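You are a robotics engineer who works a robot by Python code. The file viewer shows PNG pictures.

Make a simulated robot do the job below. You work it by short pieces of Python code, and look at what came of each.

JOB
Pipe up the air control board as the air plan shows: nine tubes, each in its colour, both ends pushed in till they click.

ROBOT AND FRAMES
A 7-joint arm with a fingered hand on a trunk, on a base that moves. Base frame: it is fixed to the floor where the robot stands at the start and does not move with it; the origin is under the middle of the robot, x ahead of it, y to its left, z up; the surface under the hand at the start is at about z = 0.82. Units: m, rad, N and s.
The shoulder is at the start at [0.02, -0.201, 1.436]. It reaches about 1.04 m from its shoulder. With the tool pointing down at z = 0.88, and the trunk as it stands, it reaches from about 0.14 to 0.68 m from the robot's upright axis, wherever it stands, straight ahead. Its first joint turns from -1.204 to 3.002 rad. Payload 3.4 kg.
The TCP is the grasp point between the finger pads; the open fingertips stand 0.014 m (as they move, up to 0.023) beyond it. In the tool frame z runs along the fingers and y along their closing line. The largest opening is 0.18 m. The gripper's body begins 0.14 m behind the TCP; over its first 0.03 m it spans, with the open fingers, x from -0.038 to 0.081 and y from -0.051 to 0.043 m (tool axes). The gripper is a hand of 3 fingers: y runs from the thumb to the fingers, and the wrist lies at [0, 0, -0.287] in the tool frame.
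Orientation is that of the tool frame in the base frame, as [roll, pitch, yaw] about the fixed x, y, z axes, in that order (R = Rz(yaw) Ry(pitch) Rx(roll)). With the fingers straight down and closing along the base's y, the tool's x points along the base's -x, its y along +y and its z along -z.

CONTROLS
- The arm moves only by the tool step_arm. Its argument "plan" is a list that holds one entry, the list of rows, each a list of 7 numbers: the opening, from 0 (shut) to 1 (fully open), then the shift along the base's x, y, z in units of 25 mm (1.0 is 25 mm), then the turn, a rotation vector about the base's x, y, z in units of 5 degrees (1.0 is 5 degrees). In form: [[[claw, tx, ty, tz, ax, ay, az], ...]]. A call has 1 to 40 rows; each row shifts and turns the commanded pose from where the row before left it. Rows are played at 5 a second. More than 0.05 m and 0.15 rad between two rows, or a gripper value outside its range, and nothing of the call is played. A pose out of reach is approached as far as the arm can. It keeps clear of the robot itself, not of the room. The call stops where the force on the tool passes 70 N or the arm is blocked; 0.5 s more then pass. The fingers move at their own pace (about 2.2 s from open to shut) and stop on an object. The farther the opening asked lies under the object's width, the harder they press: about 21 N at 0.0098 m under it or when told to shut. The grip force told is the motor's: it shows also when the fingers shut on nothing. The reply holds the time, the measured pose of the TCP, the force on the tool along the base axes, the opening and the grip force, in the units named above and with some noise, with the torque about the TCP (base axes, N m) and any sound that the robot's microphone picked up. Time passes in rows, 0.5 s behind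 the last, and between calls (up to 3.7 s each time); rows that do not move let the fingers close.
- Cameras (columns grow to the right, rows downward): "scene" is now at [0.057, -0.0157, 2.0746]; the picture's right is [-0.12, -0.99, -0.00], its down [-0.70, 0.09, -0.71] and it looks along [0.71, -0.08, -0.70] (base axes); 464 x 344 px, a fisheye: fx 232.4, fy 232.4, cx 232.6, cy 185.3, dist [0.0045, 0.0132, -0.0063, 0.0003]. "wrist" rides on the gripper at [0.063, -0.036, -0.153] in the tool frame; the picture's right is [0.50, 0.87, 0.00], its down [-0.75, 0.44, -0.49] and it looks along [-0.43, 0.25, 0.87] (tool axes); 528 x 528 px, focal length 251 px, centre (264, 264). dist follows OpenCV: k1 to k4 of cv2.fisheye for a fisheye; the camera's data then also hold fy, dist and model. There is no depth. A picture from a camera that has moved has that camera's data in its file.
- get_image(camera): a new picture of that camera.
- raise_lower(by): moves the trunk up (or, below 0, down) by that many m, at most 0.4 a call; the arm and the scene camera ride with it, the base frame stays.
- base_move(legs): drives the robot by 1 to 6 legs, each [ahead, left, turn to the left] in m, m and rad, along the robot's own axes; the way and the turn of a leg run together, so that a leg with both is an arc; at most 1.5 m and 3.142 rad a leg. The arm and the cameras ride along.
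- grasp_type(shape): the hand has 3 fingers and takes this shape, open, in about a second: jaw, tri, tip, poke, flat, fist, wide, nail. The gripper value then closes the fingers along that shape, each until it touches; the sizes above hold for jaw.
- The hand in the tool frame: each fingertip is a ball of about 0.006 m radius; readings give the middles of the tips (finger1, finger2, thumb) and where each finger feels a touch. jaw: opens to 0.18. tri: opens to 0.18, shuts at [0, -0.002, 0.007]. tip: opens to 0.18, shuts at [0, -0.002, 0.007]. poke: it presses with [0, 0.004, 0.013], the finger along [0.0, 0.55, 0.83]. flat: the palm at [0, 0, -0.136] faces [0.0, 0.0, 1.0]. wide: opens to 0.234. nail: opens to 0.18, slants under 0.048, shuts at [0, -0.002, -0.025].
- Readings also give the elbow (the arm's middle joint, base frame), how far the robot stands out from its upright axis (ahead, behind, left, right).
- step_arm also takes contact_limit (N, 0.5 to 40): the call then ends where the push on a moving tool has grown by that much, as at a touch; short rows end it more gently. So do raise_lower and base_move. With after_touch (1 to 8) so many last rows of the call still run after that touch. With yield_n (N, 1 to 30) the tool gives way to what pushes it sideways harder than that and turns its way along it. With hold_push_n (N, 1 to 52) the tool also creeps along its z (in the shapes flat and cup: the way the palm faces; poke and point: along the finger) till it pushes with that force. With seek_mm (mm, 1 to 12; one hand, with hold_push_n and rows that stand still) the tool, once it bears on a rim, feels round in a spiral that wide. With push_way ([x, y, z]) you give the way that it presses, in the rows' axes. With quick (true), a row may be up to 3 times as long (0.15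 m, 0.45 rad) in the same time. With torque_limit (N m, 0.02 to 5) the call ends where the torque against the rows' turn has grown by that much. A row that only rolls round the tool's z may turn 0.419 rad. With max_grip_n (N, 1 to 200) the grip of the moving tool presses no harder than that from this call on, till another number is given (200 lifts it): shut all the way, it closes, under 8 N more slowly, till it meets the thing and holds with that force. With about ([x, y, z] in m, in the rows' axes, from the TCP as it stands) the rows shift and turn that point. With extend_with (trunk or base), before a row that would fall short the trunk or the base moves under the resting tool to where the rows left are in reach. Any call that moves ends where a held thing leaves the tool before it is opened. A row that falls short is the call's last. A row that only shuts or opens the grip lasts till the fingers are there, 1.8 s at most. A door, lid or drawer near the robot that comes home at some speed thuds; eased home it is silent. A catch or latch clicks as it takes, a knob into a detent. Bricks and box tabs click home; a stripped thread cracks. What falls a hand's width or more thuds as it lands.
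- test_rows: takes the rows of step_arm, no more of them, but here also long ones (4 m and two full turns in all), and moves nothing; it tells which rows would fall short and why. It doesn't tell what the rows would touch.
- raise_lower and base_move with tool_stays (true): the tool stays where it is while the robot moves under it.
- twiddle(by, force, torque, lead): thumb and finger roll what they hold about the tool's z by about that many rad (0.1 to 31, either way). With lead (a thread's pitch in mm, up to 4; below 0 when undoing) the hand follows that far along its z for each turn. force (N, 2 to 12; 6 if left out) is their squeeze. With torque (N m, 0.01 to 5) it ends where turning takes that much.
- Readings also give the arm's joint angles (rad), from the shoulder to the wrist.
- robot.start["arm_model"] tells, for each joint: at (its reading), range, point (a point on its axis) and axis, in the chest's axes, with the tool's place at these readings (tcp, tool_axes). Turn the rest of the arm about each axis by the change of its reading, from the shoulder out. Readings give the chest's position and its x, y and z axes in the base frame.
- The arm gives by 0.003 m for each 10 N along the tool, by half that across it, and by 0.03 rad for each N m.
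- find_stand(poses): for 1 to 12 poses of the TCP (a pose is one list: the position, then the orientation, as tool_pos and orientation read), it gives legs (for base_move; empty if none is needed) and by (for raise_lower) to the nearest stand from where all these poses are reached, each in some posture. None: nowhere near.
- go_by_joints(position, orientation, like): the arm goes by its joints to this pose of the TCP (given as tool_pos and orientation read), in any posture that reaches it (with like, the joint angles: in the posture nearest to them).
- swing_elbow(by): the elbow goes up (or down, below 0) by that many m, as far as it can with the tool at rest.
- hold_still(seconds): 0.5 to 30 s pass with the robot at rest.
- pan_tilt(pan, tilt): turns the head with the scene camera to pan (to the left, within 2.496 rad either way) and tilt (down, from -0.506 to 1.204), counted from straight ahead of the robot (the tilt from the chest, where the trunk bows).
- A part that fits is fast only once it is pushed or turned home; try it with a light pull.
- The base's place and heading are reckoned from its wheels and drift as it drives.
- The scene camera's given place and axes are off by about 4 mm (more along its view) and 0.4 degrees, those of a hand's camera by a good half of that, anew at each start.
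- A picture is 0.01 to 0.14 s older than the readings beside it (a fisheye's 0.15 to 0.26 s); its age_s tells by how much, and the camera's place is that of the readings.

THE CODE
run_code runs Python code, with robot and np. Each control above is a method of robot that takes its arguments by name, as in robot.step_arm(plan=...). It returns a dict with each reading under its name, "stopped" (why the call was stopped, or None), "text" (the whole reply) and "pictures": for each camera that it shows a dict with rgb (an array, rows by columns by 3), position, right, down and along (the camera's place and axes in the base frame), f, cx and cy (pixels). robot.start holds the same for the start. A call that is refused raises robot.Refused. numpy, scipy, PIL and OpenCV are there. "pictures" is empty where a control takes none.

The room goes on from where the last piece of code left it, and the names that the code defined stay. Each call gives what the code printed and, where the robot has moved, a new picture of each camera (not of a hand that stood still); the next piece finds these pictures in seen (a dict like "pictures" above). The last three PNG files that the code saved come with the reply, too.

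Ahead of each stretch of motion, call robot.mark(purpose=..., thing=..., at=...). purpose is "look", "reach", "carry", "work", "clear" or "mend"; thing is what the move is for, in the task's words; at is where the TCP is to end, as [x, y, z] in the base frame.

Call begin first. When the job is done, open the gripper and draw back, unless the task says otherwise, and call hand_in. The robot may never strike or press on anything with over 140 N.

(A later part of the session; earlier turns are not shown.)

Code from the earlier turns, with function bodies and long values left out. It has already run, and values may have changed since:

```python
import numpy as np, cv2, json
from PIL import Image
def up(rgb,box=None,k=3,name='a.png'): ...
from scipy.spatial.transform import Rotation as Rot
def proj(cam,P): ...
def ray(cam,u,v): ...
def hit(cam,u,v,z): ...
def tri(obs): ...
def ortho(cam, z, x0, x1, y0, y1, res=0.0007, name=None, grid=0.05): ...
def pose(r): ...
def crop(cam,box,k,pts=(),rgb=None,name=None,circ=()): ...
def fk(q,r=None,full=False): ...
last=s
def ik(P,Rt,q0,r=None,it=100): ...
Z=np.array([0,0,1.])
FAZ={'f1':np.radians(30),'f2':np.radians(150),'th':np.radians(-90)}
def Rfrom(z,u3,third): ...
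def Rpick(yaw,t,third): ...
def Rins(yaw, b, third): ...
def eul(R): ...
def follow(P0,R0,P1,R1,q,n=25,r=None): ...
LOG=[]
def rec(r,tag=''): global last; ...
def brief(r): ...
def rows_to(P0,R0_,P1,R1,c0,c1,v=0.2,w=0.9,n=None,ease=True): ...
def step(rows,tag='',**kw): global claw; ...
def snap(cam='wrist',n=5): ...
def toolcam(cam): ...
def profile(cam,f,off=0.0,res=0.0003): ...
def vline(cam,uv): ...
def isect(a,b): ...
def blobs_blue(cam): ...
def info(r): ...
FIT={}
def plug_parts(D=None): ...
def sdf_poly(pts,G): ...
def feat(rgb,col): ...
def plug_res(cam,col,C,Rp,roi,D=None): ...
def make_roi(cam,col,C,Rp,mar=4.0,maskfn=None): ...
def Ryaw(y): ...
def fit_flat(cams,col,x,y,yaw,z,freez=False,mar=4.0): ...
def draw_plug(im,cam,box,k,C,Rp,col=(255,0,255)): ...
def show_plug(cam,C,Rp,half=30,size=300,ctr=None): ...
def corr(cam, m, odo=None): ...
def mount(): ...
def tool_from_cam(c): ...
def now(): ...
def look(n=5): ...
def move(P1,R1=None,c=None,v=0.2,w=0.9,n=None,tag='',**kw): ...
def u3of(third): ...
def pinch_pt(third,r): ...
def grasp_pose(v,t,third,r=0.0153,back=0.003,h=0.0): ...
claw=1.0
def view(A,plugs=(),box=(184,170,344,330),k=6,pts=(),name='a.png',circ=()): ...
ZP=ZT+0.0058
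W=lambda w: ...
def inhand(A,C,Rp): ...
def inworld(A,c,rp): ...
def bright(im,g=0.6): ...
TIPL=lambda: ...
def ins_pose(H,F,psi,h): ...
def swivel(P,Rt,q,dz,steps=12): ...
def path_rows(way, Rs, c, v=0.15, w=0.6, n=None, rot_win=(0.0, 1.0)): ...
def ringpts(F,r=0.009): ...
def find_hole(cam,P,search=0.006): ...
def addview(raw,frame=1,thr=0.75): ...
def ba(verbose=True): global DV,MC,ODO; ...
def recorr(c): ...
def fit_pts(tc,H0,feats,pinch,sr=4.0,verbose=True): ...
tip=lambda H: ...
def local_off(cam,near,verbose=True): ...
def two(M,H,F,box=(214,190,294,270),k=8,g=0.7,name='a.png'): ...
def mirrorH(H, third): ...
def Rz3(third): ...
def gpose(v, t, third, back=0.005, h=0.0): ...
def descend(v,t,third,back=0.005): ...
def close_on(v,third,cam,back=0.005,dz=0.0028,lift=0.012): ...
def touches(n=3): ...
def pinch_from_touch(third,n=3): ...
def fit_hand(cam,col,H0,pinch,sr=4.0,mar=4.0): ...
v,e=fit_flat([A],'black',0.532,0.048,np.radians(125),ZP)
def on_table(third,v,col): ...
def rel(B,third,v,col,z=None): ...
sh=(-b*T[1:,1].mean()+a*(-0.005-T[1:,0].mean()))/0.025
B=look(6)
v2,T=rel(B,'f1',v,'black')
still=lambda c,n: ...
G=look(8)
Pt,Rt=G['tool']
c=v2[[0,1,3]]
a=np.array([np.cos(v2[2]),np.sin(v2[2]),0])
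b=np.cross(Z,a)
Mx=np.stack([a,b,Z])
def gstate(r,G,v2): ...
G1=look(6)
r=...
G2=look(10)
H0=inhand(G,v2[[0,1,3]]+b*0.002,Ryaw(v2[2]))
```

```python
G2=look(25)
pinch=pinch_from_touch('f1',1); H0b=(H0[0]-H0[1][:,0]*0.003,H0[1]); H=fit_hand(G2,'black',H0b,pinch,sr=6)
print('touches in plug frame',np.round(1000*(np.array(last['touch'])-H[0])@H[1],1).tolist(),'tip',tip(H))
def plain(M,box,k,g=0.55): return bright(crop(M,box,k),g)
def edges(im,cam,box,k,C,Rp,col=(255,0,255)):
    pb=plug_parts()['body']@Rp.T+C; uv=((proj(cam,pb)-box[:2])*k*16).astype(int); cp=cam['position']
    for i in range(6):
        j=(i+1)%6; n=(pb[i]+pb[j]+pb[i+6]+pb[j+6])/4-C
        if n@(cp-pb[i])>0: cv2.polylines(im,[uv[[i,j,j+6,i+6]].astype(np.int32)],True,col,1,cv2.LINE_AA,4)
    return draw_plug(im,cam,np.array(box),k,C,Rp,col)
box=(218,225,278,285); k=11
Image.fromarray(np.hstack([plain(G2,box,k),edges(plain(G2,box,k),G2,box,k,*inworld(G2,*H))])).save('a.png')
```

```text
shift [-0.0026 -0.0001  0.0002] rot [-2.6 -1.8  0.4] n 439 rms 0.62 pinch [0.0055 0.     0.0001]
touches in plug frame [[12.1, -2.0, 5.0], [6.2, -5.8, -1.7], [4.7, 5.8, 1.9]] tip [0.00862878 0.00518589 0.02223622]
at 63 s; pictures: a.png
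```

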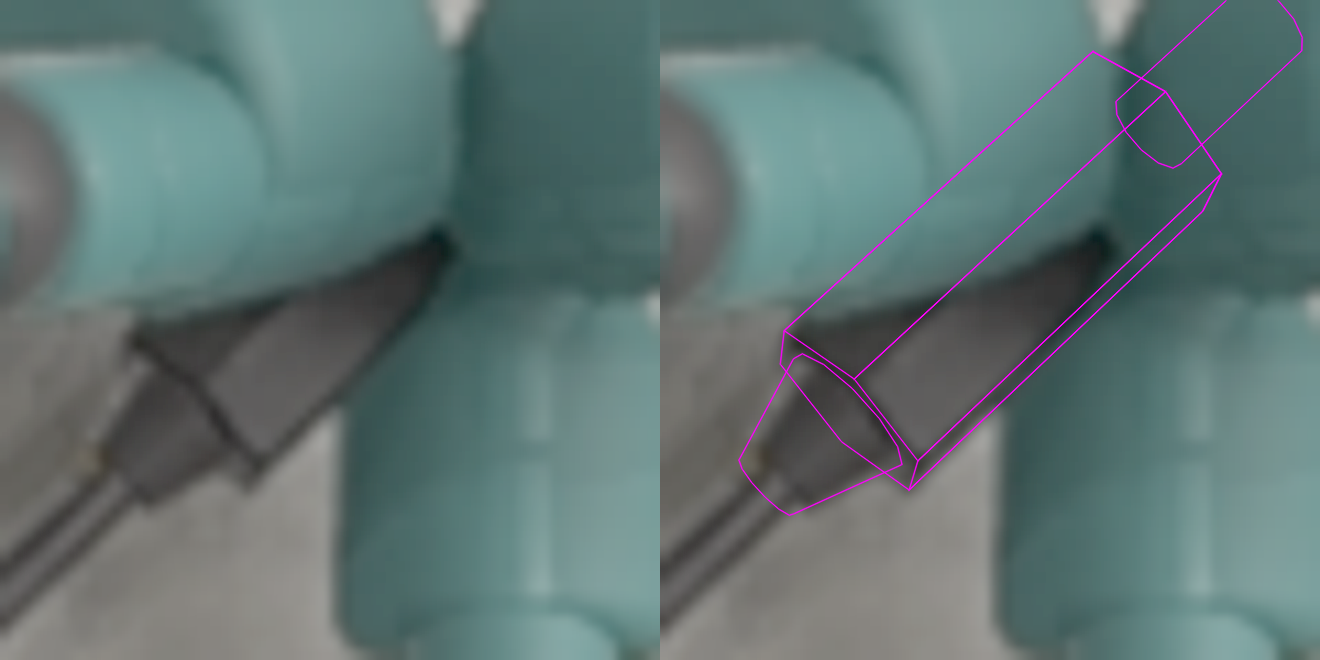

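```python
print('beta',np.degrees(np.arccos(H[1][2,0])))
P,Rr=now(); Pi,Ri=ins_pose(H,FIT['TI'],-8,0.025)
rows=path_rows([P,P+[-0.02,-0.02,0.12],[0.42,-0.20,0.97],[0.50,-0.42,0.96],Pi+[-0.07,-0.01,0.04],Pi],[Rr,Ri],claw,v=0.18,rot_win=(0.05,0.6)); print(len(rows))
print(robot.test_rows(plan=[rows])['text'][:200])
k=len(rows)*13//20
r=step(rows[:k]); info(r); rest=rows[k:]
M1=look(4); S=snap('scene',6); up(S['rgb'],(200,215,360,335),6,'a.png')
```

```text
beta 52.60269456817408
33
every row is in reach
fingertips at the last pose, as now bent (base frame): [[0.722, -0.361, 0.906], [0.728, -0.354, 0.911], [0.724, -0.37, 0.913]]
t 67.3 stop: None pos [0.539, -0.3132, 0.9561] F [-0.7, 0.1, 0.0] T [0.03, -0.02, 0.0] w 0.014 ff 14.8 q [-0.855, 1.122, -0.007, 2.007, -0.497, -0.524, -0.387] elb [0.0144, -0.3801, 1.2984]
  tips [[0.0013, 0.0014, 0.0057], [-0.0067, 0.0062, 0.0062], [0.0002, -0.0094, 0.0038]] {'touch': [[0.0001, 0.0008, 0.0085], [-0.0076, 0.0017, 0.0121], [-0.0018, -0.0077, 0.0074]]}
at 68 s; pictures: scene, wrist, a.png
```

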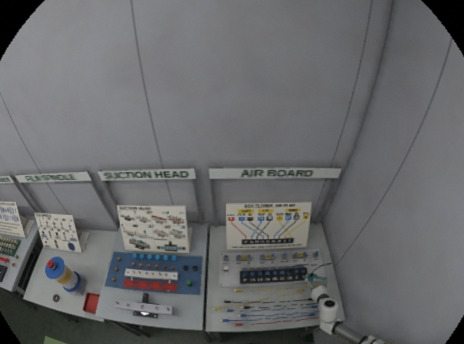

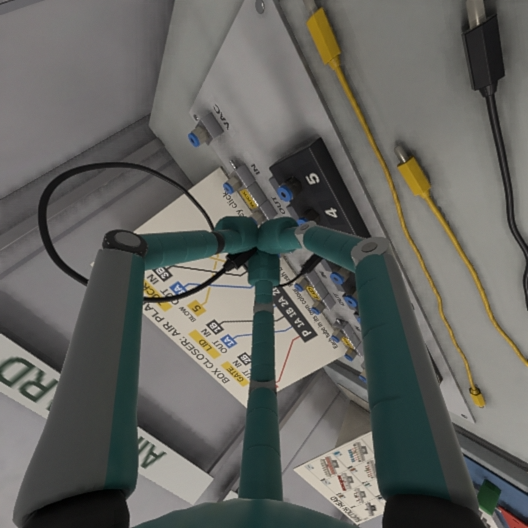

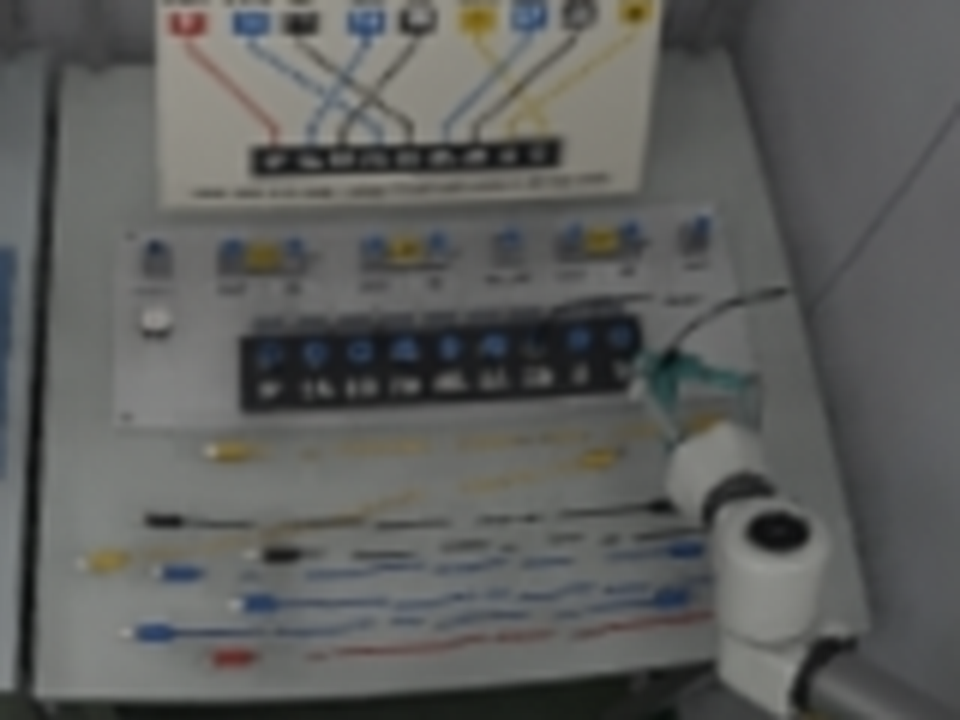

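```python
def sim_rows(rows,q=None,P=None,Rr=None):
    if P is None: P,Rr=now()
    q=np.array(last['joint angles'] if q is None else q); out=[]
    for r_ in rows:
        P=P+np.array(r_[1:4])*0.025; Rr=Rot.from_rotvec(np.radians(np.array(r_[4:7])*5)).as_matrix()@Rr
        q,e=ik(P,Rr,q); pts=fk(q,full=True)[2]; out.append((q,e,pts[3],pts[5]))
    wall=lambda p:p[1]-(-0.55+(0.63-p[0])*0.105)-0.075
    print('min wall gap elbow %.3f wrist %.3f'%(min(wall(o[2]) for o in out),min(wall(o[3]) for o in out)),'err %.4f'%max(o[1] for o in out),'min|q6| %.2f'%min(abs(o[0][5]) for o in out),'end q',np.round(q,2),'elb',np.round(out[-1][2],2))
    return out
o=sim_rows(rest); print([np.round(x[2],2).tolist() for x in o[::2]])
P,Rr=now()
for q,el,e in swivel(P,Rr,np.array(last['joint angles']),-0.04,5):
    print(np.round(q,2),np.round(el,2),round(e,4),end=' '); sim_rows(rest,q)
Hn=fit_hand(M1,'black',H,pinch_from_touch('f1',1),sr=6)
```

```text
min wall gap elbow 0.021 wrist 0.120 err 0.0000 min|q6| 0.38 end q [ 0.12  1.06 -0.71  1.47 -0.11 -0.38 -0.67] elb [ 0.16 -0.36  1.23]
[[0.02, -0.39, 1.3], [0.05, -0.39, 1.3], [0.08, -0.39, 1.28], [0.11, -0.39, 1.27], [0.14, -0.38, 1.25], [0.16, -0.37, 1.24]]
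[-0.8   1.01  0.01  2.02 -0.36 -0.51 -0.62] [-0.01 -0.36  1.27] 0.0002 min wall gap elbow 0.034 wrist 0.120 err 0.0000 min|q6| 0.40 end q [ 0.07  1.01 -0.6   1.49 -0.03 -0.4  -0.82] elb [ 0.16 -0.35  1.22]
[-0.77  0.9   0.05  2.04 -0.22 -0.52 -0.86] [-0.03 -0.34  1.24] 0.0 min wall gap elbow 0.049 wrist 0.120 err 0.0000 min|q6| 0.43 end q [ 0.02  0.94 -0.48  1.51  0.06 -0.43 -1.01] elb [ 0.15 -0.34  1.2 ]
[-0.73  0.79  0.09  2.07 -0.09 -0.55 -1.09] [-0.04 -0.31  1.21] 0.0 min wall gap elbow 0.069 wrist 0.120 err 0.0000 min|q6| 0.47 end q [-0.01  0.86 -0.36  1.53  0.16 -0.47 -1.21] elb [ 0.14 -0.32  1.17]
[-0.68  0.68  0.14  2.09  0.04 -0.59 -1.32] [-0.05 -0.28  1.18] 0.0 min wall gap elbow 0.093 wrist 0.120 err 0.0000 min|q6| 0.53 end q [-0.03  0.77 -0.23  1.54  0.24 -0.53 -1.42] elb [ 0.14 -0.3   1.15]
[-0.63  0.56  0.19  2.12  0.16 -0.65 -1.55] [-0.05 -0.25  1.15] 0.0 min wall gap elbow 0.125 wrist 0.120 err 0.0000 min|q6| 0.59 end q [-0.04  0.66 -0.1   1.56  0.31 -0.59 -1.63] elb [ 0.14 -0.27  1.13]
shift [-0.0006  0.0011  0.0009] rot [ 1.8  4.8 -4.8] n 369 rms 0.46 pinch [0.0065 0.0004 0.0001]
at 68 s; pictures: none, as the robot has not moved
```

```python
r=rec(robot.swing_elbow(by=-0.12)); info(r)
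P,Rr=now(); Pi,Ri=ins_pose(H,FIT['TI'],-8,0.025)
rows=path_rows([P,Pi+[-0.08,-0.01,0.05],Pi],[Rr,Ri],claw,v=0.15); sim_rows(rows)
r=step(rows); info(r)
M2=look(15); pinch=pinch_from_touch('f1',2); H=fit_hand(M2,'black',H,pinch,sr=6)
print('touches in plug frame',np.round(1000*(np.array(last['touch'])-H[0])@H[1],1).tolist(),'tip',tip(H)); local_off(M2,FIT['TI'])
box=(218,225,278,285); k=10
Image.fromarray(np.hstack([plain(M2,box,k),edges(plain(M2,box,k),M2,box,k,*inworld(M2,*H))])).save('a.png')
```

```text
t 69.1 stop: None pos [0.5388, -0.3132, 0.9561] F [0.3, -0.5, -0.5] T [-0.01, 0.02, 0.0] w 0.0139 ff 14.7 q [-0.686, 0.658, 0.152, 2.108, 0.056, -0.597, -1.358] elb [-0.0497, -0.2724, 1.1816]
  tips [[0.0013, 0.0014, 0.0057], [-0.0067, 0.0062, 0.0062], [0.0002, -0.0094, 0.0038]] {'touch': [[-0.0002, 0.0012, 0.0092], [-0.0076, 0.0017, 0.0123], [-0.0017, -0.0088, 0.0085]]}
min wall gap elbow 0.103 wrist 0.133 err 0.0000 min|q6| 0.54 end q [-0.03  0.75 -0.21  1.55  0.25 -0.54 -1.44] elb [ 0.14 -0.29  1.15]
t 71.4 stop: None pos [0.72, -0.3596, 0.9145] F [-0.4, 0.4, 0.6] T [-0.02, 0.02, 0.02] w 0.0139 ff 14.7 q [-0.059, 0.747, -0.19, 1.588, 0.234, -0.557, -1.442] elb [0.1309, -0.2925, 1.1458]
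  tips [[0.0022, 0.0008, 0.0039], [-0.0067, 0.0062, 0.0062], [0.0002, -0.0094, 0.0038]] {'touch': [[-0.0002, 0.0002, 0.0096], [-0.0091, 0.002, 0.0117], [-0.0026, -0.0082, 0.0077]]}
shift [-0.001   0.0011  0.0004] rot [ 8.2  5.6 -5.2] n 394 rms 0.35 pinch [0.0066 0.0004 0.0001]
touches in plug frame [[10.8, 0.6, 4.6], [7.7, -6.2, -0.9], [4.5, 5.9, 1.1]] tip [0.00603624 0.00503639 0.02329055]
  5 [-1.  -1.1] 0.87;  TI [-1.6 -1.1] 0.93;  VAC [-1.2  0.6] 0.92;
at 71 s; pictures: scene, wrist, a.png
```

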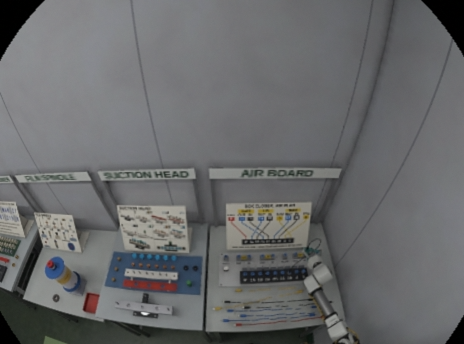

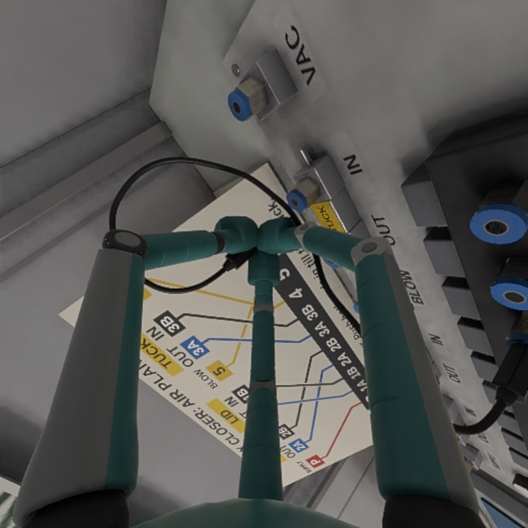

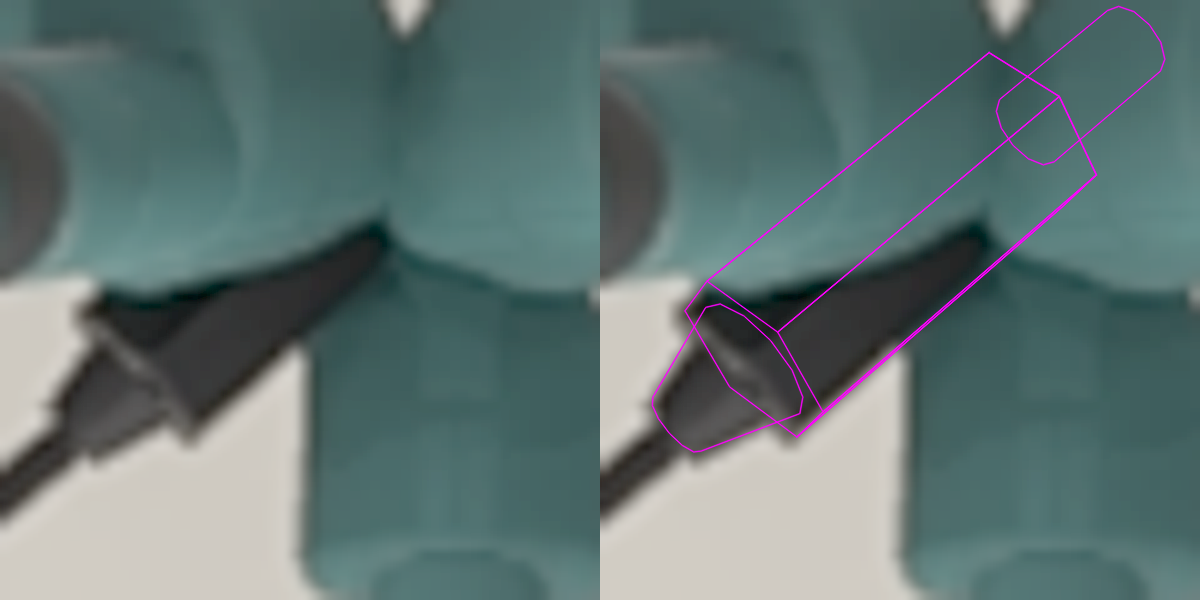

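```python
S=snap('scene',10)
a_=bright(crop(M2,(250,160,370,280),5.5),0.7); b_=bright(crop(S,(270,225,345,300),660/75),0.8)
Image.fromarray(np.hstack([a_,b_])).save('a.png')
```

```text
at 71 s; pictures: a.png
```

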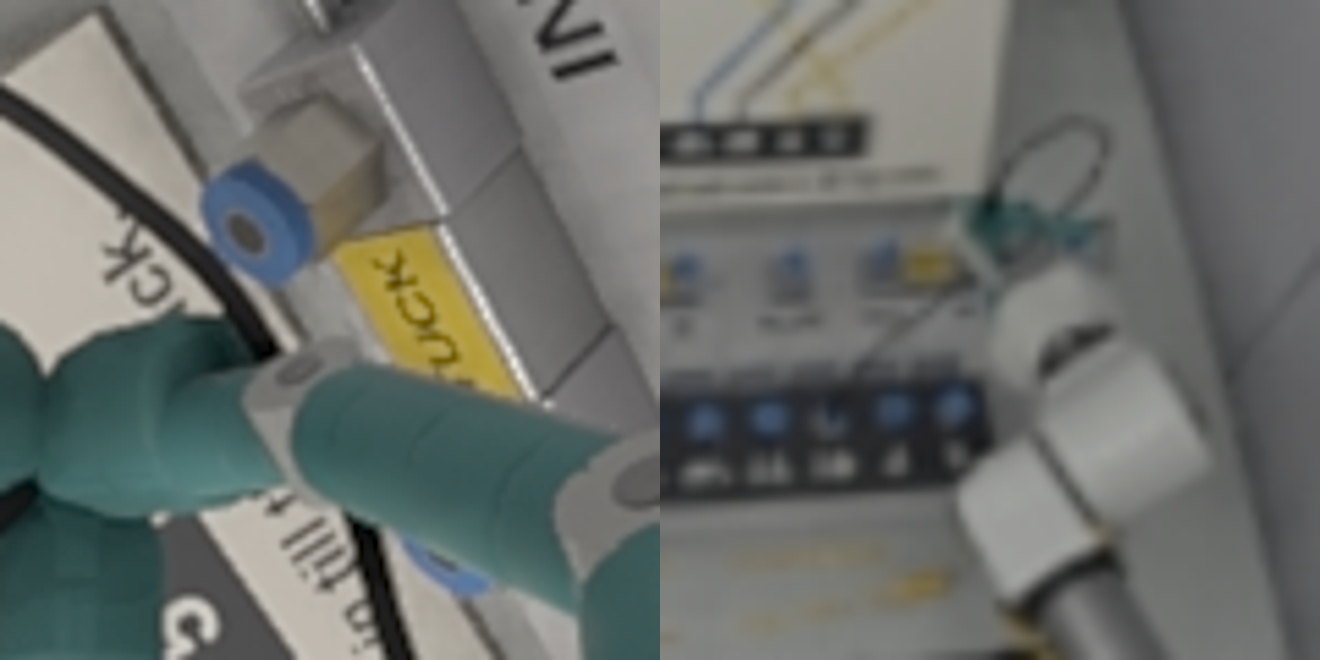

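```python
def psi_of(H):
    Rr=now()[1]; t=Rr@H[1][:,2]; return np.degrees(np.arctan2(-t[1],-t[0]))
F=FIT['TI']+np.array([-0.0007,-0.0004,0]); Pi,Ri=ins_pose(H,F,psi_of(H),0.007)
r=move(Pi,Ri,n=5); info(r)
M3=look(12); H=fit_hand(M3,'black',H,pinch_from_touch('f1',3),sr=3); off=local_off(M3,F)
C,Rp=inworld(M3,*H); print('tip-F',C+Rp[:,0]*TIPL()-FIT['TI']-off,Rp[:,0])
two(M3,H,FIT['TI']+off,box=(222,190,312,280),k=7)
```

```text
t 72.8 stop: None pos [0.7197, -0.3589, 0.8962] F [0.6, 0.3, 0.4] T [0.01, 0.01, 0.0] w 0.0139 ff 14.9 q [0.012, 0.756, -0.274, 1.56, 0.22, -0.682, -1.463] elb [0.1518, -0.2929, 1.1495]
  tips [[0.0022, 0.0008, 0.0039], [-0.0067, 0.0062, 0.0062], [0.0002, -0.0094, 0.0038]] {'touch': [[0.0001, -0.0005, 0.009], [-0.0082, 0.0022, 0.0122], [-0.0021, -0.0086, 0.0079]]}
shift [-0.0003  0.0002  0.0003] rot [ 0.7  2.  -0.9] n 399 rms 0.35 pinch [0.007  0.0003 0.    ]
  5 [-0.6 -1. ] 0.87;  BLOW [-2.1 -1.4] 0.88;  TO [-1.9 -1.2] 0.93;  VAC [-1.2  1. ] 0.94;
tip-F [0.00213723 0.00195887 0.00660579] [ 3.78062416e-02  8.49117369e-04 -9.99284727e-01]
at 73 s; pictures: scene, wrist, a.png
```

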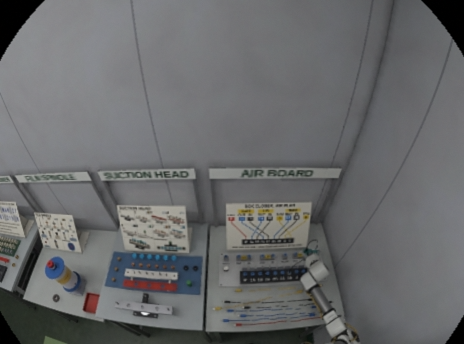

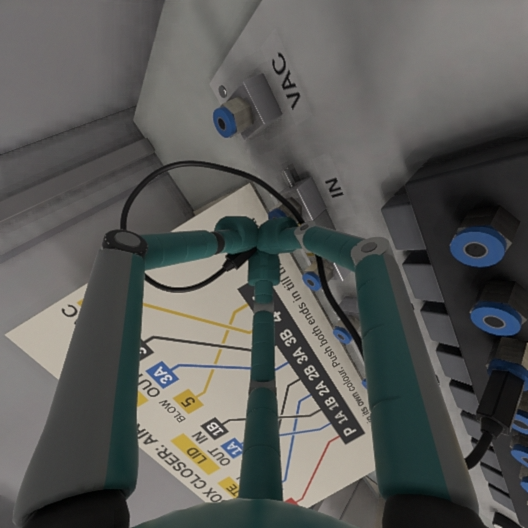

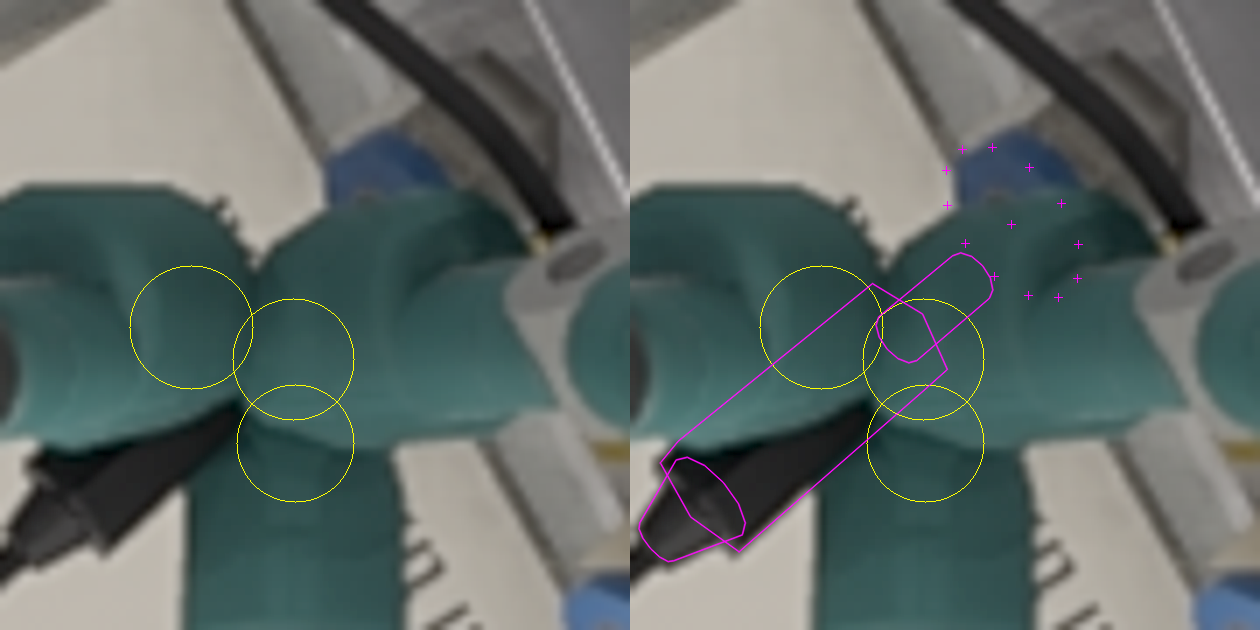

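```python
F=FIT['TI']+off+[0.0,-0.0005,0]; d=F-(C+Rp[:,0]*TIPL())
robot.mark(purpose='work',thing='push black tube end into TUCK IN',at=(M3['tool'][0]+d-[0,0,0.012]).tolist())
rows=[[claw,d[0]/0.025,d[1]/0.025,-0.002/0.025,0,0,0],[claw,0,0,0,0,0,0]]+[[claw,0,0,-0.0015/0.025,0,0,0]]*10
r=step(rows,contact_limit=4); info(r)
M4=look(8); H4=fit_hand(M4,'black',H,pinch_from_touch('f1',1),sr=5); off=local_off(M4,F)
C,Rp=inworld(M4,*H4); print('tip-F',C+Rp[:,0]*TIPL()-FIT['TI']-off,Rp[:,0])
two(M4,H4,FIT['TI']+off,box=(222,190,312,280),k=7)
```

```text
t 75.3 stop: stopped in row 11: the held thing left the tool; the commanded pose is now the measured one pos [0.7172, -0.3614, 0.8822] F [-0.6, -0.1, -0.2] T [0.0, 0.03, 0.02] w 0.0 ff 0.0 q [0.012, 0.744, -0.279, 1.525, 0.209, -0.651, -1.466] elb [0.1519, -0.2863, 1.143]
  tips [[0.0027, 0.0012, 0.008], [-0.007, 0.0039, 0.0084], [0.0006, -0.0093, 0.008]] {'stopped in row 11': 'the held thing left the tool; the commanded pose is now the measured one'}
Traceback (most recent call last):
  File "code48", line 6, in <module>
    M4=look(8); H4=fit_hand(M4,'black',H,pinch_from_touch('f1',1),sr=5); off=local_off(M4,F)
                   ~~~~~~~~^^^^^^^^^^^^^^^^^^^^^^^^^^^^^^^^^^^^^^^^^^^^
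  File "code34", line 23, in fit_hand
    o=least_squares(fn,np.zeros(6),max_nfev=40); x=x+o.x*sc
ValueError: Residuals are not finite in the initial point.
at 75 s; pictures: scene, wrist
```

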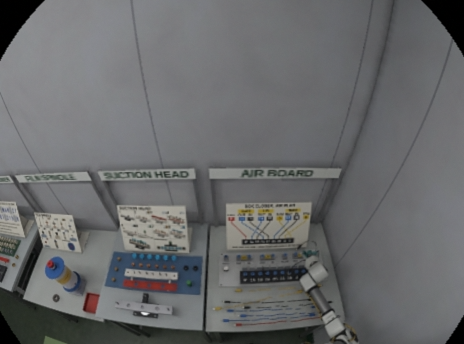

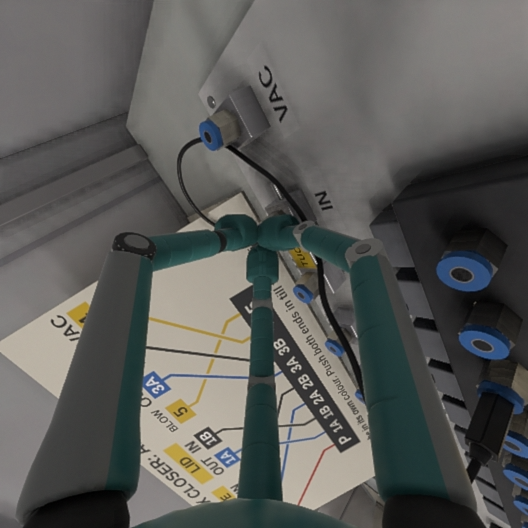

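```python
P,Rr=now(); T1=np.array([0.69,-0.34,0.975]); R1=Rins(np.radians(-8),25,'f1')
robot.mark(purpose='mend',thing='black tube, dropped end',at=T1.tolist())
rows=path_rows([P,P+[-0.01,0,0.05],T1],[Rr,R1],W(0.04),v=0.12,rot_win=(0.2,1)); sim_rows(rows)
r=step(rows); info(r)
A=look(8); addview(A['raw'],thr=0.85); ortho(A,0.83,0.58,0.92,-0.56,-0.14,0.0004,'a.png'); S=snap('scene',8); up(S['rgb'],(250,215,350,300),7,'b.png')
```

```text
min wall gap elbow 0.077 wrist 0.146 err 0.0000 min|q6| 0.67 end q [ 0.27  1.   -0.39  1.72  0.81 -1.21 -1.58] elb [ 0.2  -0.35  1.23]
t 77.1 stop: None pos [0.6896, -0.3417, 0.9767] F [-0.5, -0.3, -0.3] T [-0.01, -0.01, 0.02] w 0.039 ff 0.0 q [0.255, 1.007, -0.375, 1.751, 0.803, -1.216, -1.571] elb [0.1995, -0.3509, 1.2351]
  tips [[0.0238, 0.0135, 0.0066], [-0.0227, 0.0127, 0.0073], [0.0002, -0.026, 0.0072]] {}
at 77 s; pictures: scene, wrist, a.png, b.png
```

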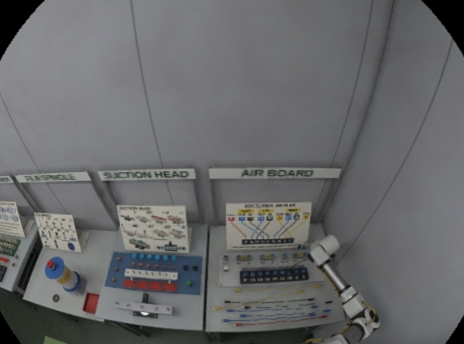

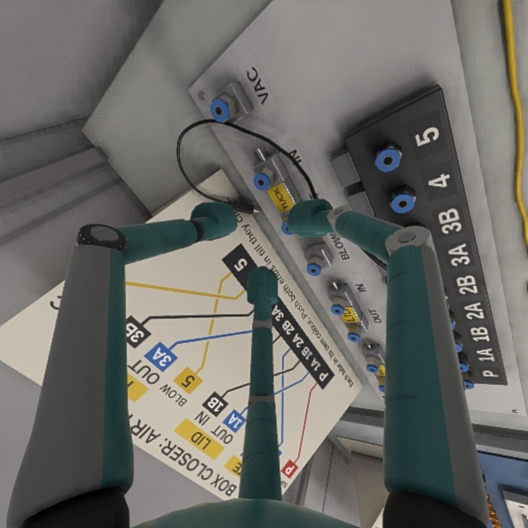

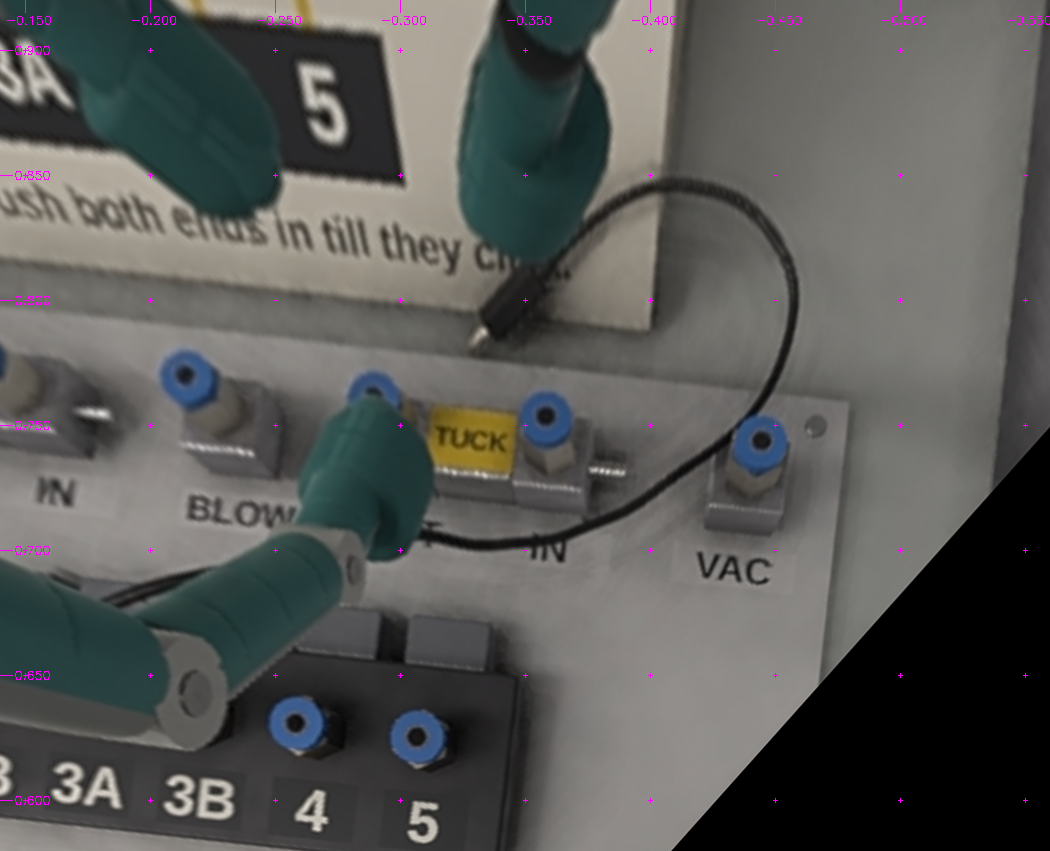

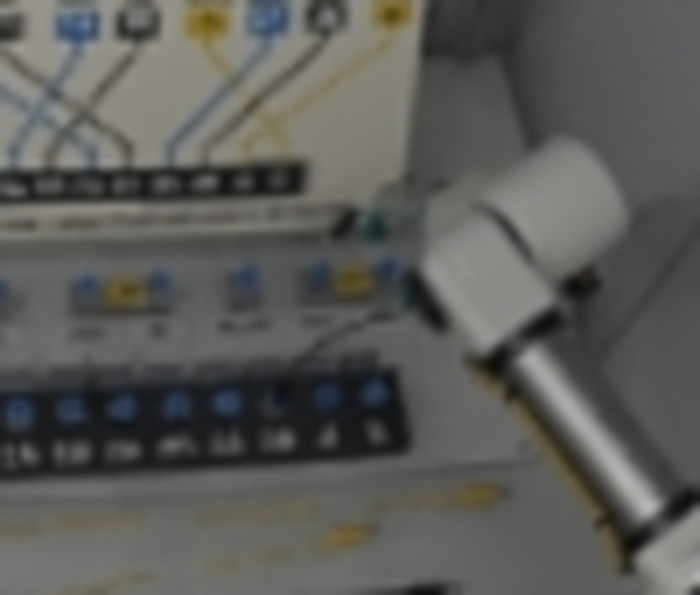

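```python
from scipy.interpolate import splprep,splev
def refine_dark(cam,pts,n=60):
    g=cv2.GaussianBlur(cam['rgb'].astype(np.float32).sum(2),(0,0),1.2); pts=np.array(pts,float)
    for it in range(2):
        tck,_=splprep(pts.T,s=0 if it==0 else len(pts)*0.2,k=min(3,len(pts)-1)); u=np.linspace(0,1,n); q=np.array(splev(u,tck)).T; t=np.array(splev(u,tck,der=1)).T; t/=np.linalg.norm(t,axis=1)[:,None]; nn=np.stack([-t[:,1],t[:,0]],1)
        o=np.arange(-3,3.01,0.25); S_=q[:,None]+o[None,:,None]*nn[:,None]; val=cv2.remap(g,(S_[...,0]-.5).astype(np.float32),(S_[...,1]-.5).astype(np.float32),cv2.INTER_LINEAR); pts=q+o[val.argmin(1)][:,None]*nn
    return pts
cA=refine_dark(A,[(315,195),(300,165),(270,141),(235,125),(205,122),(186,131),(178,152),(186,180),(205,197),(230,204)],40)
cM=refine_dark(M4,[(335,335),(322,290),(316,250),(300,208),(290,193),(260,167),(228,147),(199,139),(185,148),(179,170),(187,195),(213,223)],200)
out=[]
for i,p in enumerate(cA):
    best=[]
    for j,q_ in enumerate(cM):
        P_,e=tri([(A,*p),(M4,*q_)]); best.append((np.linalg.norm(e[0])+np.linalg.norm(e[1])+(50 if not 0.815<P_[2]<0.95 else 0),j,P_))
    b_=min(best,key=lambda x:x[0]); print(i,np.round(p),b_[1],round(b_[0],1),np.round(b_[2],3))
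print('plan corner',tri([(A,221,169),(M4,246,190)]))
```

```text
0 [314. 195.] 27 0.5 [ 0.682 -0.327  0.883]
1 [312. 189.] 33 0.0 [ 0.682 -0.333  0.879]
2 [309. 182.] 39 0.0 [ 0.683 -0.338  0.875]
3 [306. 177.] 49 0.2 [ 0.688 -0.342  0.862]
4 [302. 171.] 54 0.3 [ 0.687 -0.349  0.866]
5 [298. 166.] 61 0.0 [ 0.688 -0.355  0.863]
6 [293. 160.] 67 0.1 [ 0.689 -0.362  0.862]
7 [289. 155.] 73 0.7 [ 0.692 -0.368  0.86 ]
8 [283. 151.] 78 0.1 [ 0.696 -0.373  0.858]
9 [277. 148.] 83 0.4 [ 0.699 -0.379  0.856]
10 [272. 143.] 88 0.8 [ 0.703 -0.385  0.853]
11 [266. 139.] 94 0.5 [ 0.705 -0.392  0.853]
12 [260. 137.] 194 0.3 [ 0.675 -0.395  0.92 ]
13 [253. 134.] 103 0.1 [ 0.715 -0.403  0.85 ]
14 [247. 131.] 184 0.1 [ 0.682 -0.403  0.918]
15 [241. 129.] 179 0.1 [ 0.686 -0.408  0.916]
16 [234. 126.] 117 0.3 [ 0.728 -0.421  0.848]
17 [228. 124.] 170 0.3 [ 0.696 -0.417  0.91 ]
18 [222. 122.] 166 0.0 [ 0.703 -0.422  0.905]
19 [215. 122.] 129 0.0 [ 0.747 -0.438  0.844]
20 [208. 121.] 159 0.2 [ 0.721 -0.433  0.892]
21 [201. 122.] 156 0.1 [ 0.734 -0.438  0.882]
22 [195. 125.] 154 0.3 [ 0.749 -0.444  0.873]
23 [189. 128.] 155 0.0 [ 0.76  -0.447  0.868]
24 [184. 133.] 156 0.3 [ 0.773 -0.449  0.863]
25 [180. 138.] 160 0.2 [ 0.78  -0.447  0.865]
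26 [179. 145.] 163 0.4 [ 0.788 -0.445  0.865]
27 [179. 151.] 167 0.8 [ 0.792 -0.441  0.867]
28 [179. 159.] 171 0.6 [ 0.799 -0.436  0.866]
29 [181. 165.] 176 0.6 [ 0.802 -0.429  0.868]
30 [183. 172.] 180 0.0 [ 0.806 -0.423  0.868]
31 [187. 178.] 184 0.5 [ 0.809 -0.416  0.867]
32 [191. 183.] 189 0.8 [ 0.811 -0.408  0.865]
33 [195. 188.] 193 0.4 [ 0.812 -0.401  0.864]
34 [200. 192.] 197 0.2 [ 0.812 -0.394  0.862]
35 [206. 196.] 199 3.6 [ 0.808 -0.388  0.862]
36 [213. 199.] 199 10.7 [ 0.797 -0.385  0.867]
37 [217. 205.] 199 19.1 [ 0.797 -0.381  0.868]
38 [223. 208.] 199 27.1 [ 0.785 -0.377  0.874]
39 [230. 203.] 199 28.1 [ 0.767 -0.378  0.882]
plan corner (array([ 0.80365352, -0.39967473,  0.81086477]), [array([0.4, 0.5]), array([-0.45, -0.65])])
at 77 s; pictures: none, as the robot has not moved
```

```python
Q=np.array([0.791,-0.442,0.866]); dt=np.array([0.8,0.6,0.0]); zt=np.array([0.433,-0.25,-0.866])
Rt=Rfrom(zt,np.cross(dt,Z),'th'); print(Rt[:,1]); Pt=Q-Rt[:,2]*0.001
robot.mark(purpose='mend',thing='black tube, lift the dropped end out by its tube',at=Pt.tolist())
P,Rr=now(); rows=path_rows([P,Pt-zt*0.09,Pt-zt*0.025],[Rr,Rt],W(0.036),v=0.15); sim_rows(rows); print(robot.test_rows(plan=[rows])['text'][:100])
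r=step(rows); info(r)
A2=look(5); view(A2,[],box=(184,170,344,330),k=5,pts=[Q+dt*t for t in (-0.01,0,0.01)]);
```

```text
[-0.45145095  0.77143172 -0.44842517]
min wall gap elbow 0.080 wrist 0.113 err 0.0000 min|q6| 0.94 end q [ 0.59  0.76 -0.64  1.06  0.6  -0.94 -1.98] elb [ 0.3  -0.29  1.21]
every row is in reach
fingertips at the last pose, as now bent (base frame): [[0.759, -0.44, 0.871],
t 79.5 stop: None pos [0.7802, -0.4365, 0.8879] F [-1.0, 0.1, 0.4] T [0.02, -0.03, -0.01] w 0.0362 ff 0.0 q [0.581, 0.773, -0.642, 1.087, 0.6, -0.949, -1.96] elb [0.2964, -0.2898, 1.2069]
  tips [[0.0216, 0.0113, 0.0066], [-0.0208, 0.0125, 0.0074], [-0.0006, -0.0242, 0.0071]] {}
at 80 s; pictures: scene, wrist, a.png
```

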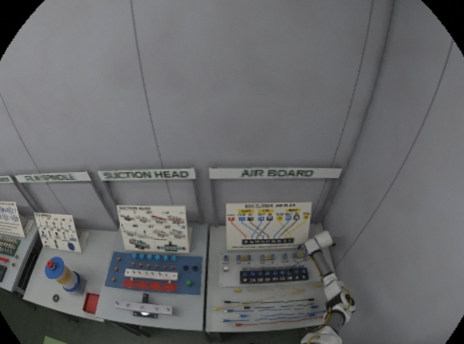

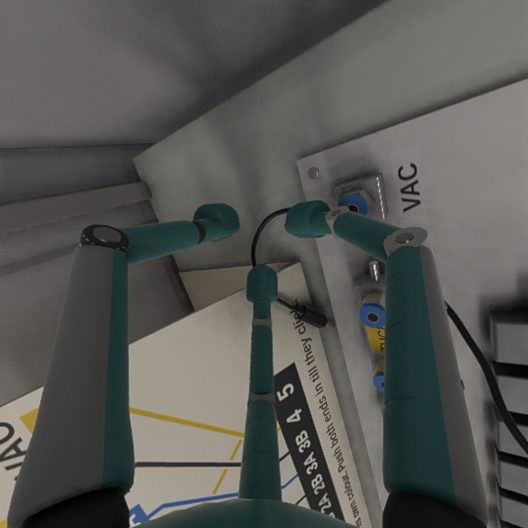

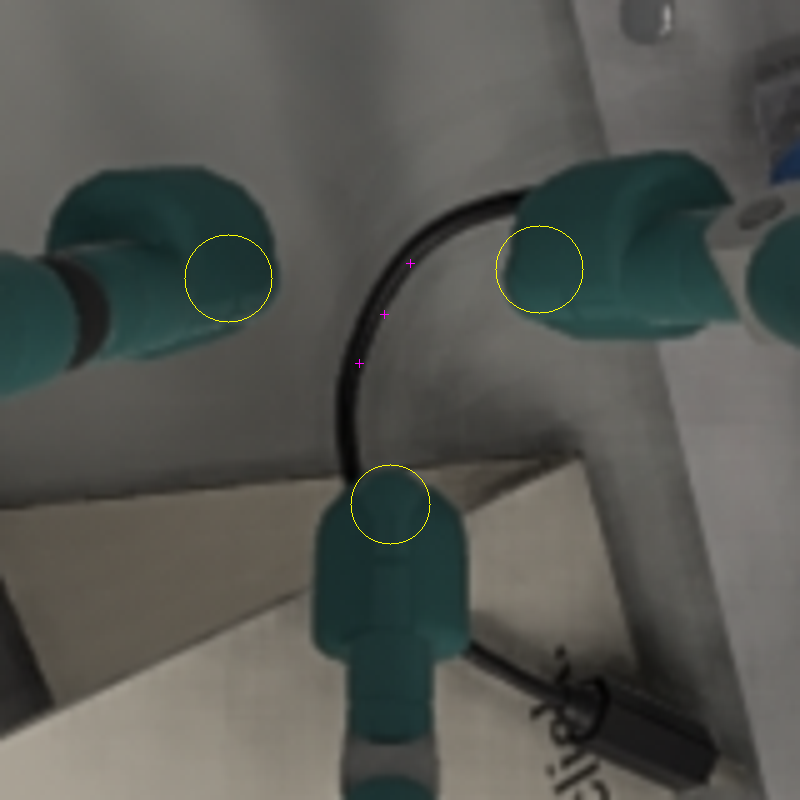

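```python
P,Rr=now(); r=step(path_rows([P,Pt+zt*0.003+[0.001,-0.001,0]],[Rr,Rr],claw,n=5),contact_limit=4); info(r)
r=step(still(0.0,4),max_grip_n=10); info(r)
P,Rr=now(); rows=path_rows([P,P+[-0.01,0,0.08],[0.70,-0.41,1.02]],[Rr,Rr],claw,v=0.12); sim_rows(rows)
r=step(rows); info(r); S=snap('scene',8); up(S['rgb'],(250,215,350,300),7,'b.png')
```

```text
t 81.3 stop: None pos [0.7946, -0.4421, 0.867] F [0.3, 0.3, 3.4] T [0.08, 0.17, 0.01] w 0.0351 ff 0.0 q [0.654, 0.707, -0.675, 0.913, 0.618, -0.878, -2.028] elb [0.3231, -0.2702, 1.2086]
  tips [[0.0202, 0.011, 0.0069], [-0.0208, 0.0125, 0.0074], [-0.0006, -0.0242, 0.0071]] {'touch': [[0.0474, 0.0294, -0.026], None, None]}
t 83.7 stop: None pos [0.7939, -0.4427, 0.8658] F [0.3, -0.4, -0.5] T [0.01, -0.01, -0.03] w 0.0002 ff 9.8 q [0.649, 0.707, -0.675, 0.916, 0.614, -0.873, -2.023] elb [0.323, -0.2662, 1.2055]
  tips [[0.0022, 0.0042, 0.0089], [-0.0051, 0.0042, 0.0077], [0.0004, -0.0031, 0.0077]] {'mean force': [0.19, -0.13, 0.34]}
min wall gap elbow 0.059 wrist 0.109 err 0.0001 min|q6| 0.90 end q [ 0.35  1.09 -0.47  1.71  0.69 -1.23 -1.74] elb [ 0.21 -0.37  1.26]
t 86.6 stop: None pos [0.6996, -0.4101, 1.0203] F [0.1, -0.5, 1.1] T [-0.01, 0.0, -0.01] w 0.0002 ff 9.6 q [0.328, 1.087, -0.461, 1.733, 0.682, -1.234, -1.728] elb [0.2102, -0.3668, 1.2633]
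  tips [[0.0034, 0.0043, 0.0086], [-0.0037, 0.0025, 0.0082], [-0.0007, -0.0027, 0.0077]] {}
at 87 s; pictures: scene, wrist, b.png
```

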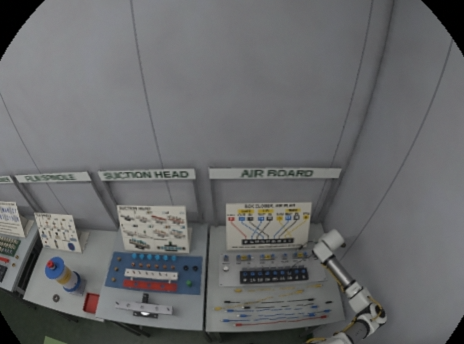

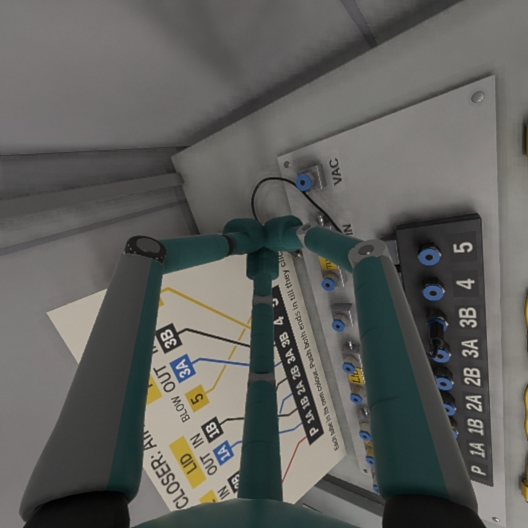

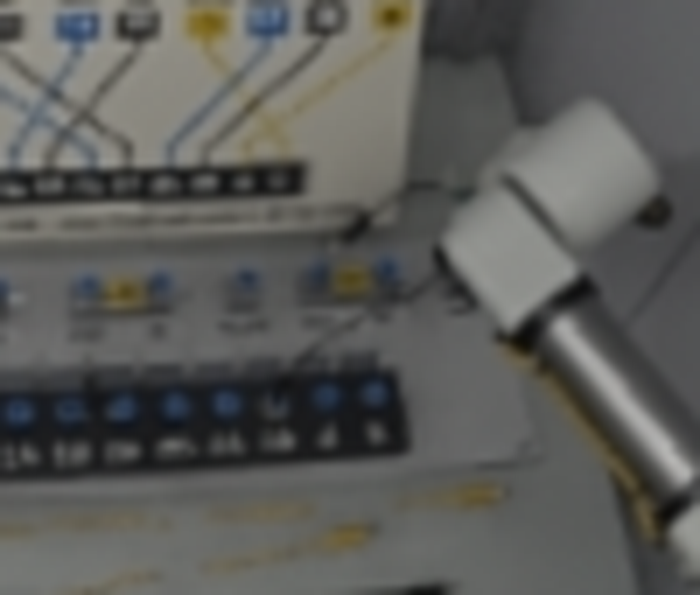

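```python
A3=look(10); addview(A3['raw'],thr=0.85); addview(A2['raw'],thr=0.85)
c2=refine_dark(A2,[(288,210),(275,213),(265,221),(257,234),(253,250),(254,264)],100)
c3=refine_dark(A3,[(335,225),(315,203),(295,184),(275,178),(260,183),(252,198),(255,215)],150)
def curve_dist(cam,c,P_): return np.linalg.norm(c-proj(cam,P_),axis=1).min()
for i in range(17,35,2):
    zs=np.arange(0.82,0.90,0.001); Ps=[hit(A,*cA[i],z) for z in zs]
    d=np.array([[curve_dist(c,cv,P_) for P_ in Ps] for c,cv in ((M4,cM),(A2,c2),(A3,c3))])
    print(i,[(round(zs[x.argmin()],3),round(x.min(),1)) for x in d],np.round(Ps[d[0].argmin()],3))
a_=bright(crop(A3,(220,150,350,280),5),0.7); Image.fromarray(a_).save('a.png')
print(LOG[-2][1]['tool_pos'],A2['tool'][0])
```

```text
17 [(np.float64(0.848), np.float64(0.7)), (np.float64(0.82), np.float64(47.1)), (np.float64(0.82), np.float64(0.5))] [ 0.732 -0.427  0.848]
19 [(np.float64(0.844), np.float64(0.2)), (np.float64(0.82), np.float64(28.3)), (np.float64(0.888), np.float64(0.1))] [ 0.746 -0.438  0.844]
21 [(np.float64(0.882), np.float64(0.4)), (np.float64(0.82), np.float64(11.8)), (np.float64(0.82), np.float64(2.1))] [ 0.734 -0.438  0.882]
23 [(np.float64(0.868), np.float64(0.0)), (np.float64(0.853), np.float64(0.2)), (np.float64(0.82), np.float64(1.6))] [ 0.761 -0.447  0.868]
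25 [(np.float64(0.865), np.float64(0.4)), (np.float64(0.857), np.float64(0.2)), (np.float64(0.834), np.float64(0.4))] [ 0.78  -0.448  0.865]
27 [(np.float64(0.867), np.float64(0.9)), (np.float64(0.86), np.float64(0.0)), (np.float64(0.85), np.float64(0.3))] [ 0.792 -0.44   0.867]
29 [(np.float64(0.868), np.float64(0.7)), (np.float64(0.865), np.float64(0.3)), (np.float64(0.869), np.float64(0.3))] [ 0.802 -0.429  0.868]
31 [(np.float64(0.867), np.float64(0.6)), (np.float64(0.859), np.float64(1.8)), (np.float64(0.862), np.float64(4.9))] [ 0.809 -0.416  0.867]
33 [(np.float64(0.864), np.float64(0.5)), (np.float64(0.82), np.float64(5.5)), (np.float64(0.82), np.float64(12.7))] [ 0.812 -0.402  0.864]
[0.7939, -0.4427, 0.8658] [ 0.7797498  -0.43650454  0.88681802]
at 87 s; pictures: a.png
```

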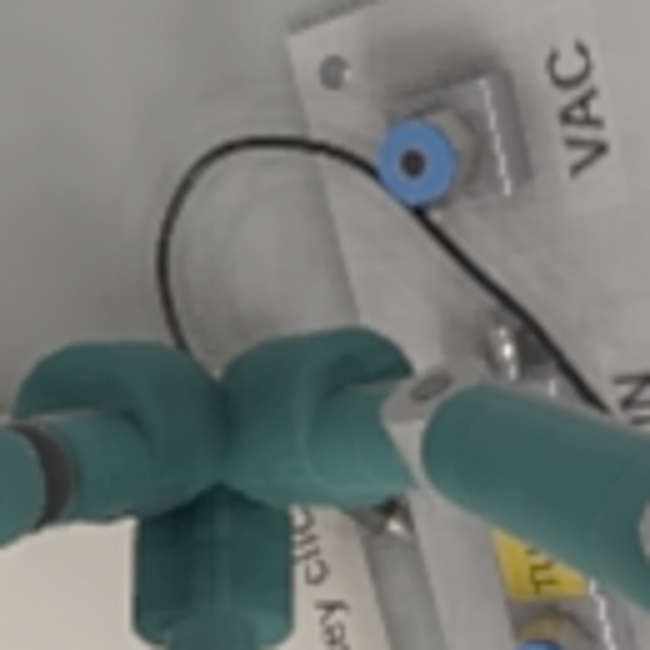

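```python
Q=np.array([0.802,-0.431,0.865]); zt=np.array([0.45,-0.22,-0.866]); zt/=np.linalg.norm(zt)
Rt=Rfrom(zt,np.array([np.cos(np.radians(-22)),np.sin(np.radians(-22)),0]),'th'); Pt=Q+zt*0.007
def finger_pts(P,Rr,r=0.022):
    out={}
    for f in FAZ:
        u=u3of(f); out[f]=[P+Rr@(u*x+Z*z_) for x,z_ in ((r,0.007),(0.026+r*0.95,-0.024),(0.05+r*0.55,-0.071),(0.03,-0.145))]
    return out
print({k:np.round(v_[:3],3).tolist() for k,v_ in finger_pts(Pt,Rt).items()})
P,Rr=now(); rows=path_rows([P,Pt-zt*0.09,Pt-zt*0.035],[Rr,Rt],W(0.032),v=0.15); sim_rows(rows); print(robot.test_rows(plan=[rows])['text'][:100])
r=step(rows); A2=look(5); im1=view(A2,[],box=(184,170,344,330),k=4,pts=[Q],name=None)
P,Rr=now(); r=step(path_rows([P,Pt],[Rr,Rt],claw,n=6),contact_limit=4); info(r)
A4=look(5); Image.fromarray(bright(np.hstack([im1,view(A4,[],box=(184,170,344,330),k=4,pts=[Q],name=None)]),0.7)).save('a.png')
```

```text
{'f1': [[0.792, -0.448, 0.848], [0.76, -0.458, 0.87], [0.728, -0.457, 0.907]], 'f2': [[0.807, -0.413, 0.847], [0.791, -0.382, 0.866], [0.768, -0.358, 0.903]], 'th': [[0.826, -0.441, 0.864], [0.832, -0.442, 0.903], [0.824, -0.436, 0.951]]}
min wall gap elbow 0.069 wrist 0.116 err 0.0000 min|q6| 0.88 end q [ 0.66  0.8  -0.79  1.05  0.7  -0.88 -2.54] elb [ 0.31 -0.3   1.22]
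every row is in reach
fingertips at the last pose, as now bent (base frame): [[0.788, -0.432, 0.881]
t 90.9 stop: None pos [0.8027, -0.4341, 0.8589] F [-0.3, -0.5, 0.2] T [-0.04, 0.01, 0.03] w 0.0319 ff 0.0 q [0.709, 0.723, -0.822, 0.869, 0.719, -0.801, -2.606] elb [0.3349, -0.2695, 1.2164]
  tips [[0.0192, 0.0114, 0.0081], [-0.0192, 0.0125, 0.007], [-0.0009, -0.0224, 0.0073]] {'touch': [None, [-0.0293, 0.0129, 0.0032], None]}
at 91 s; pictures: scene, wrist, a.png
```

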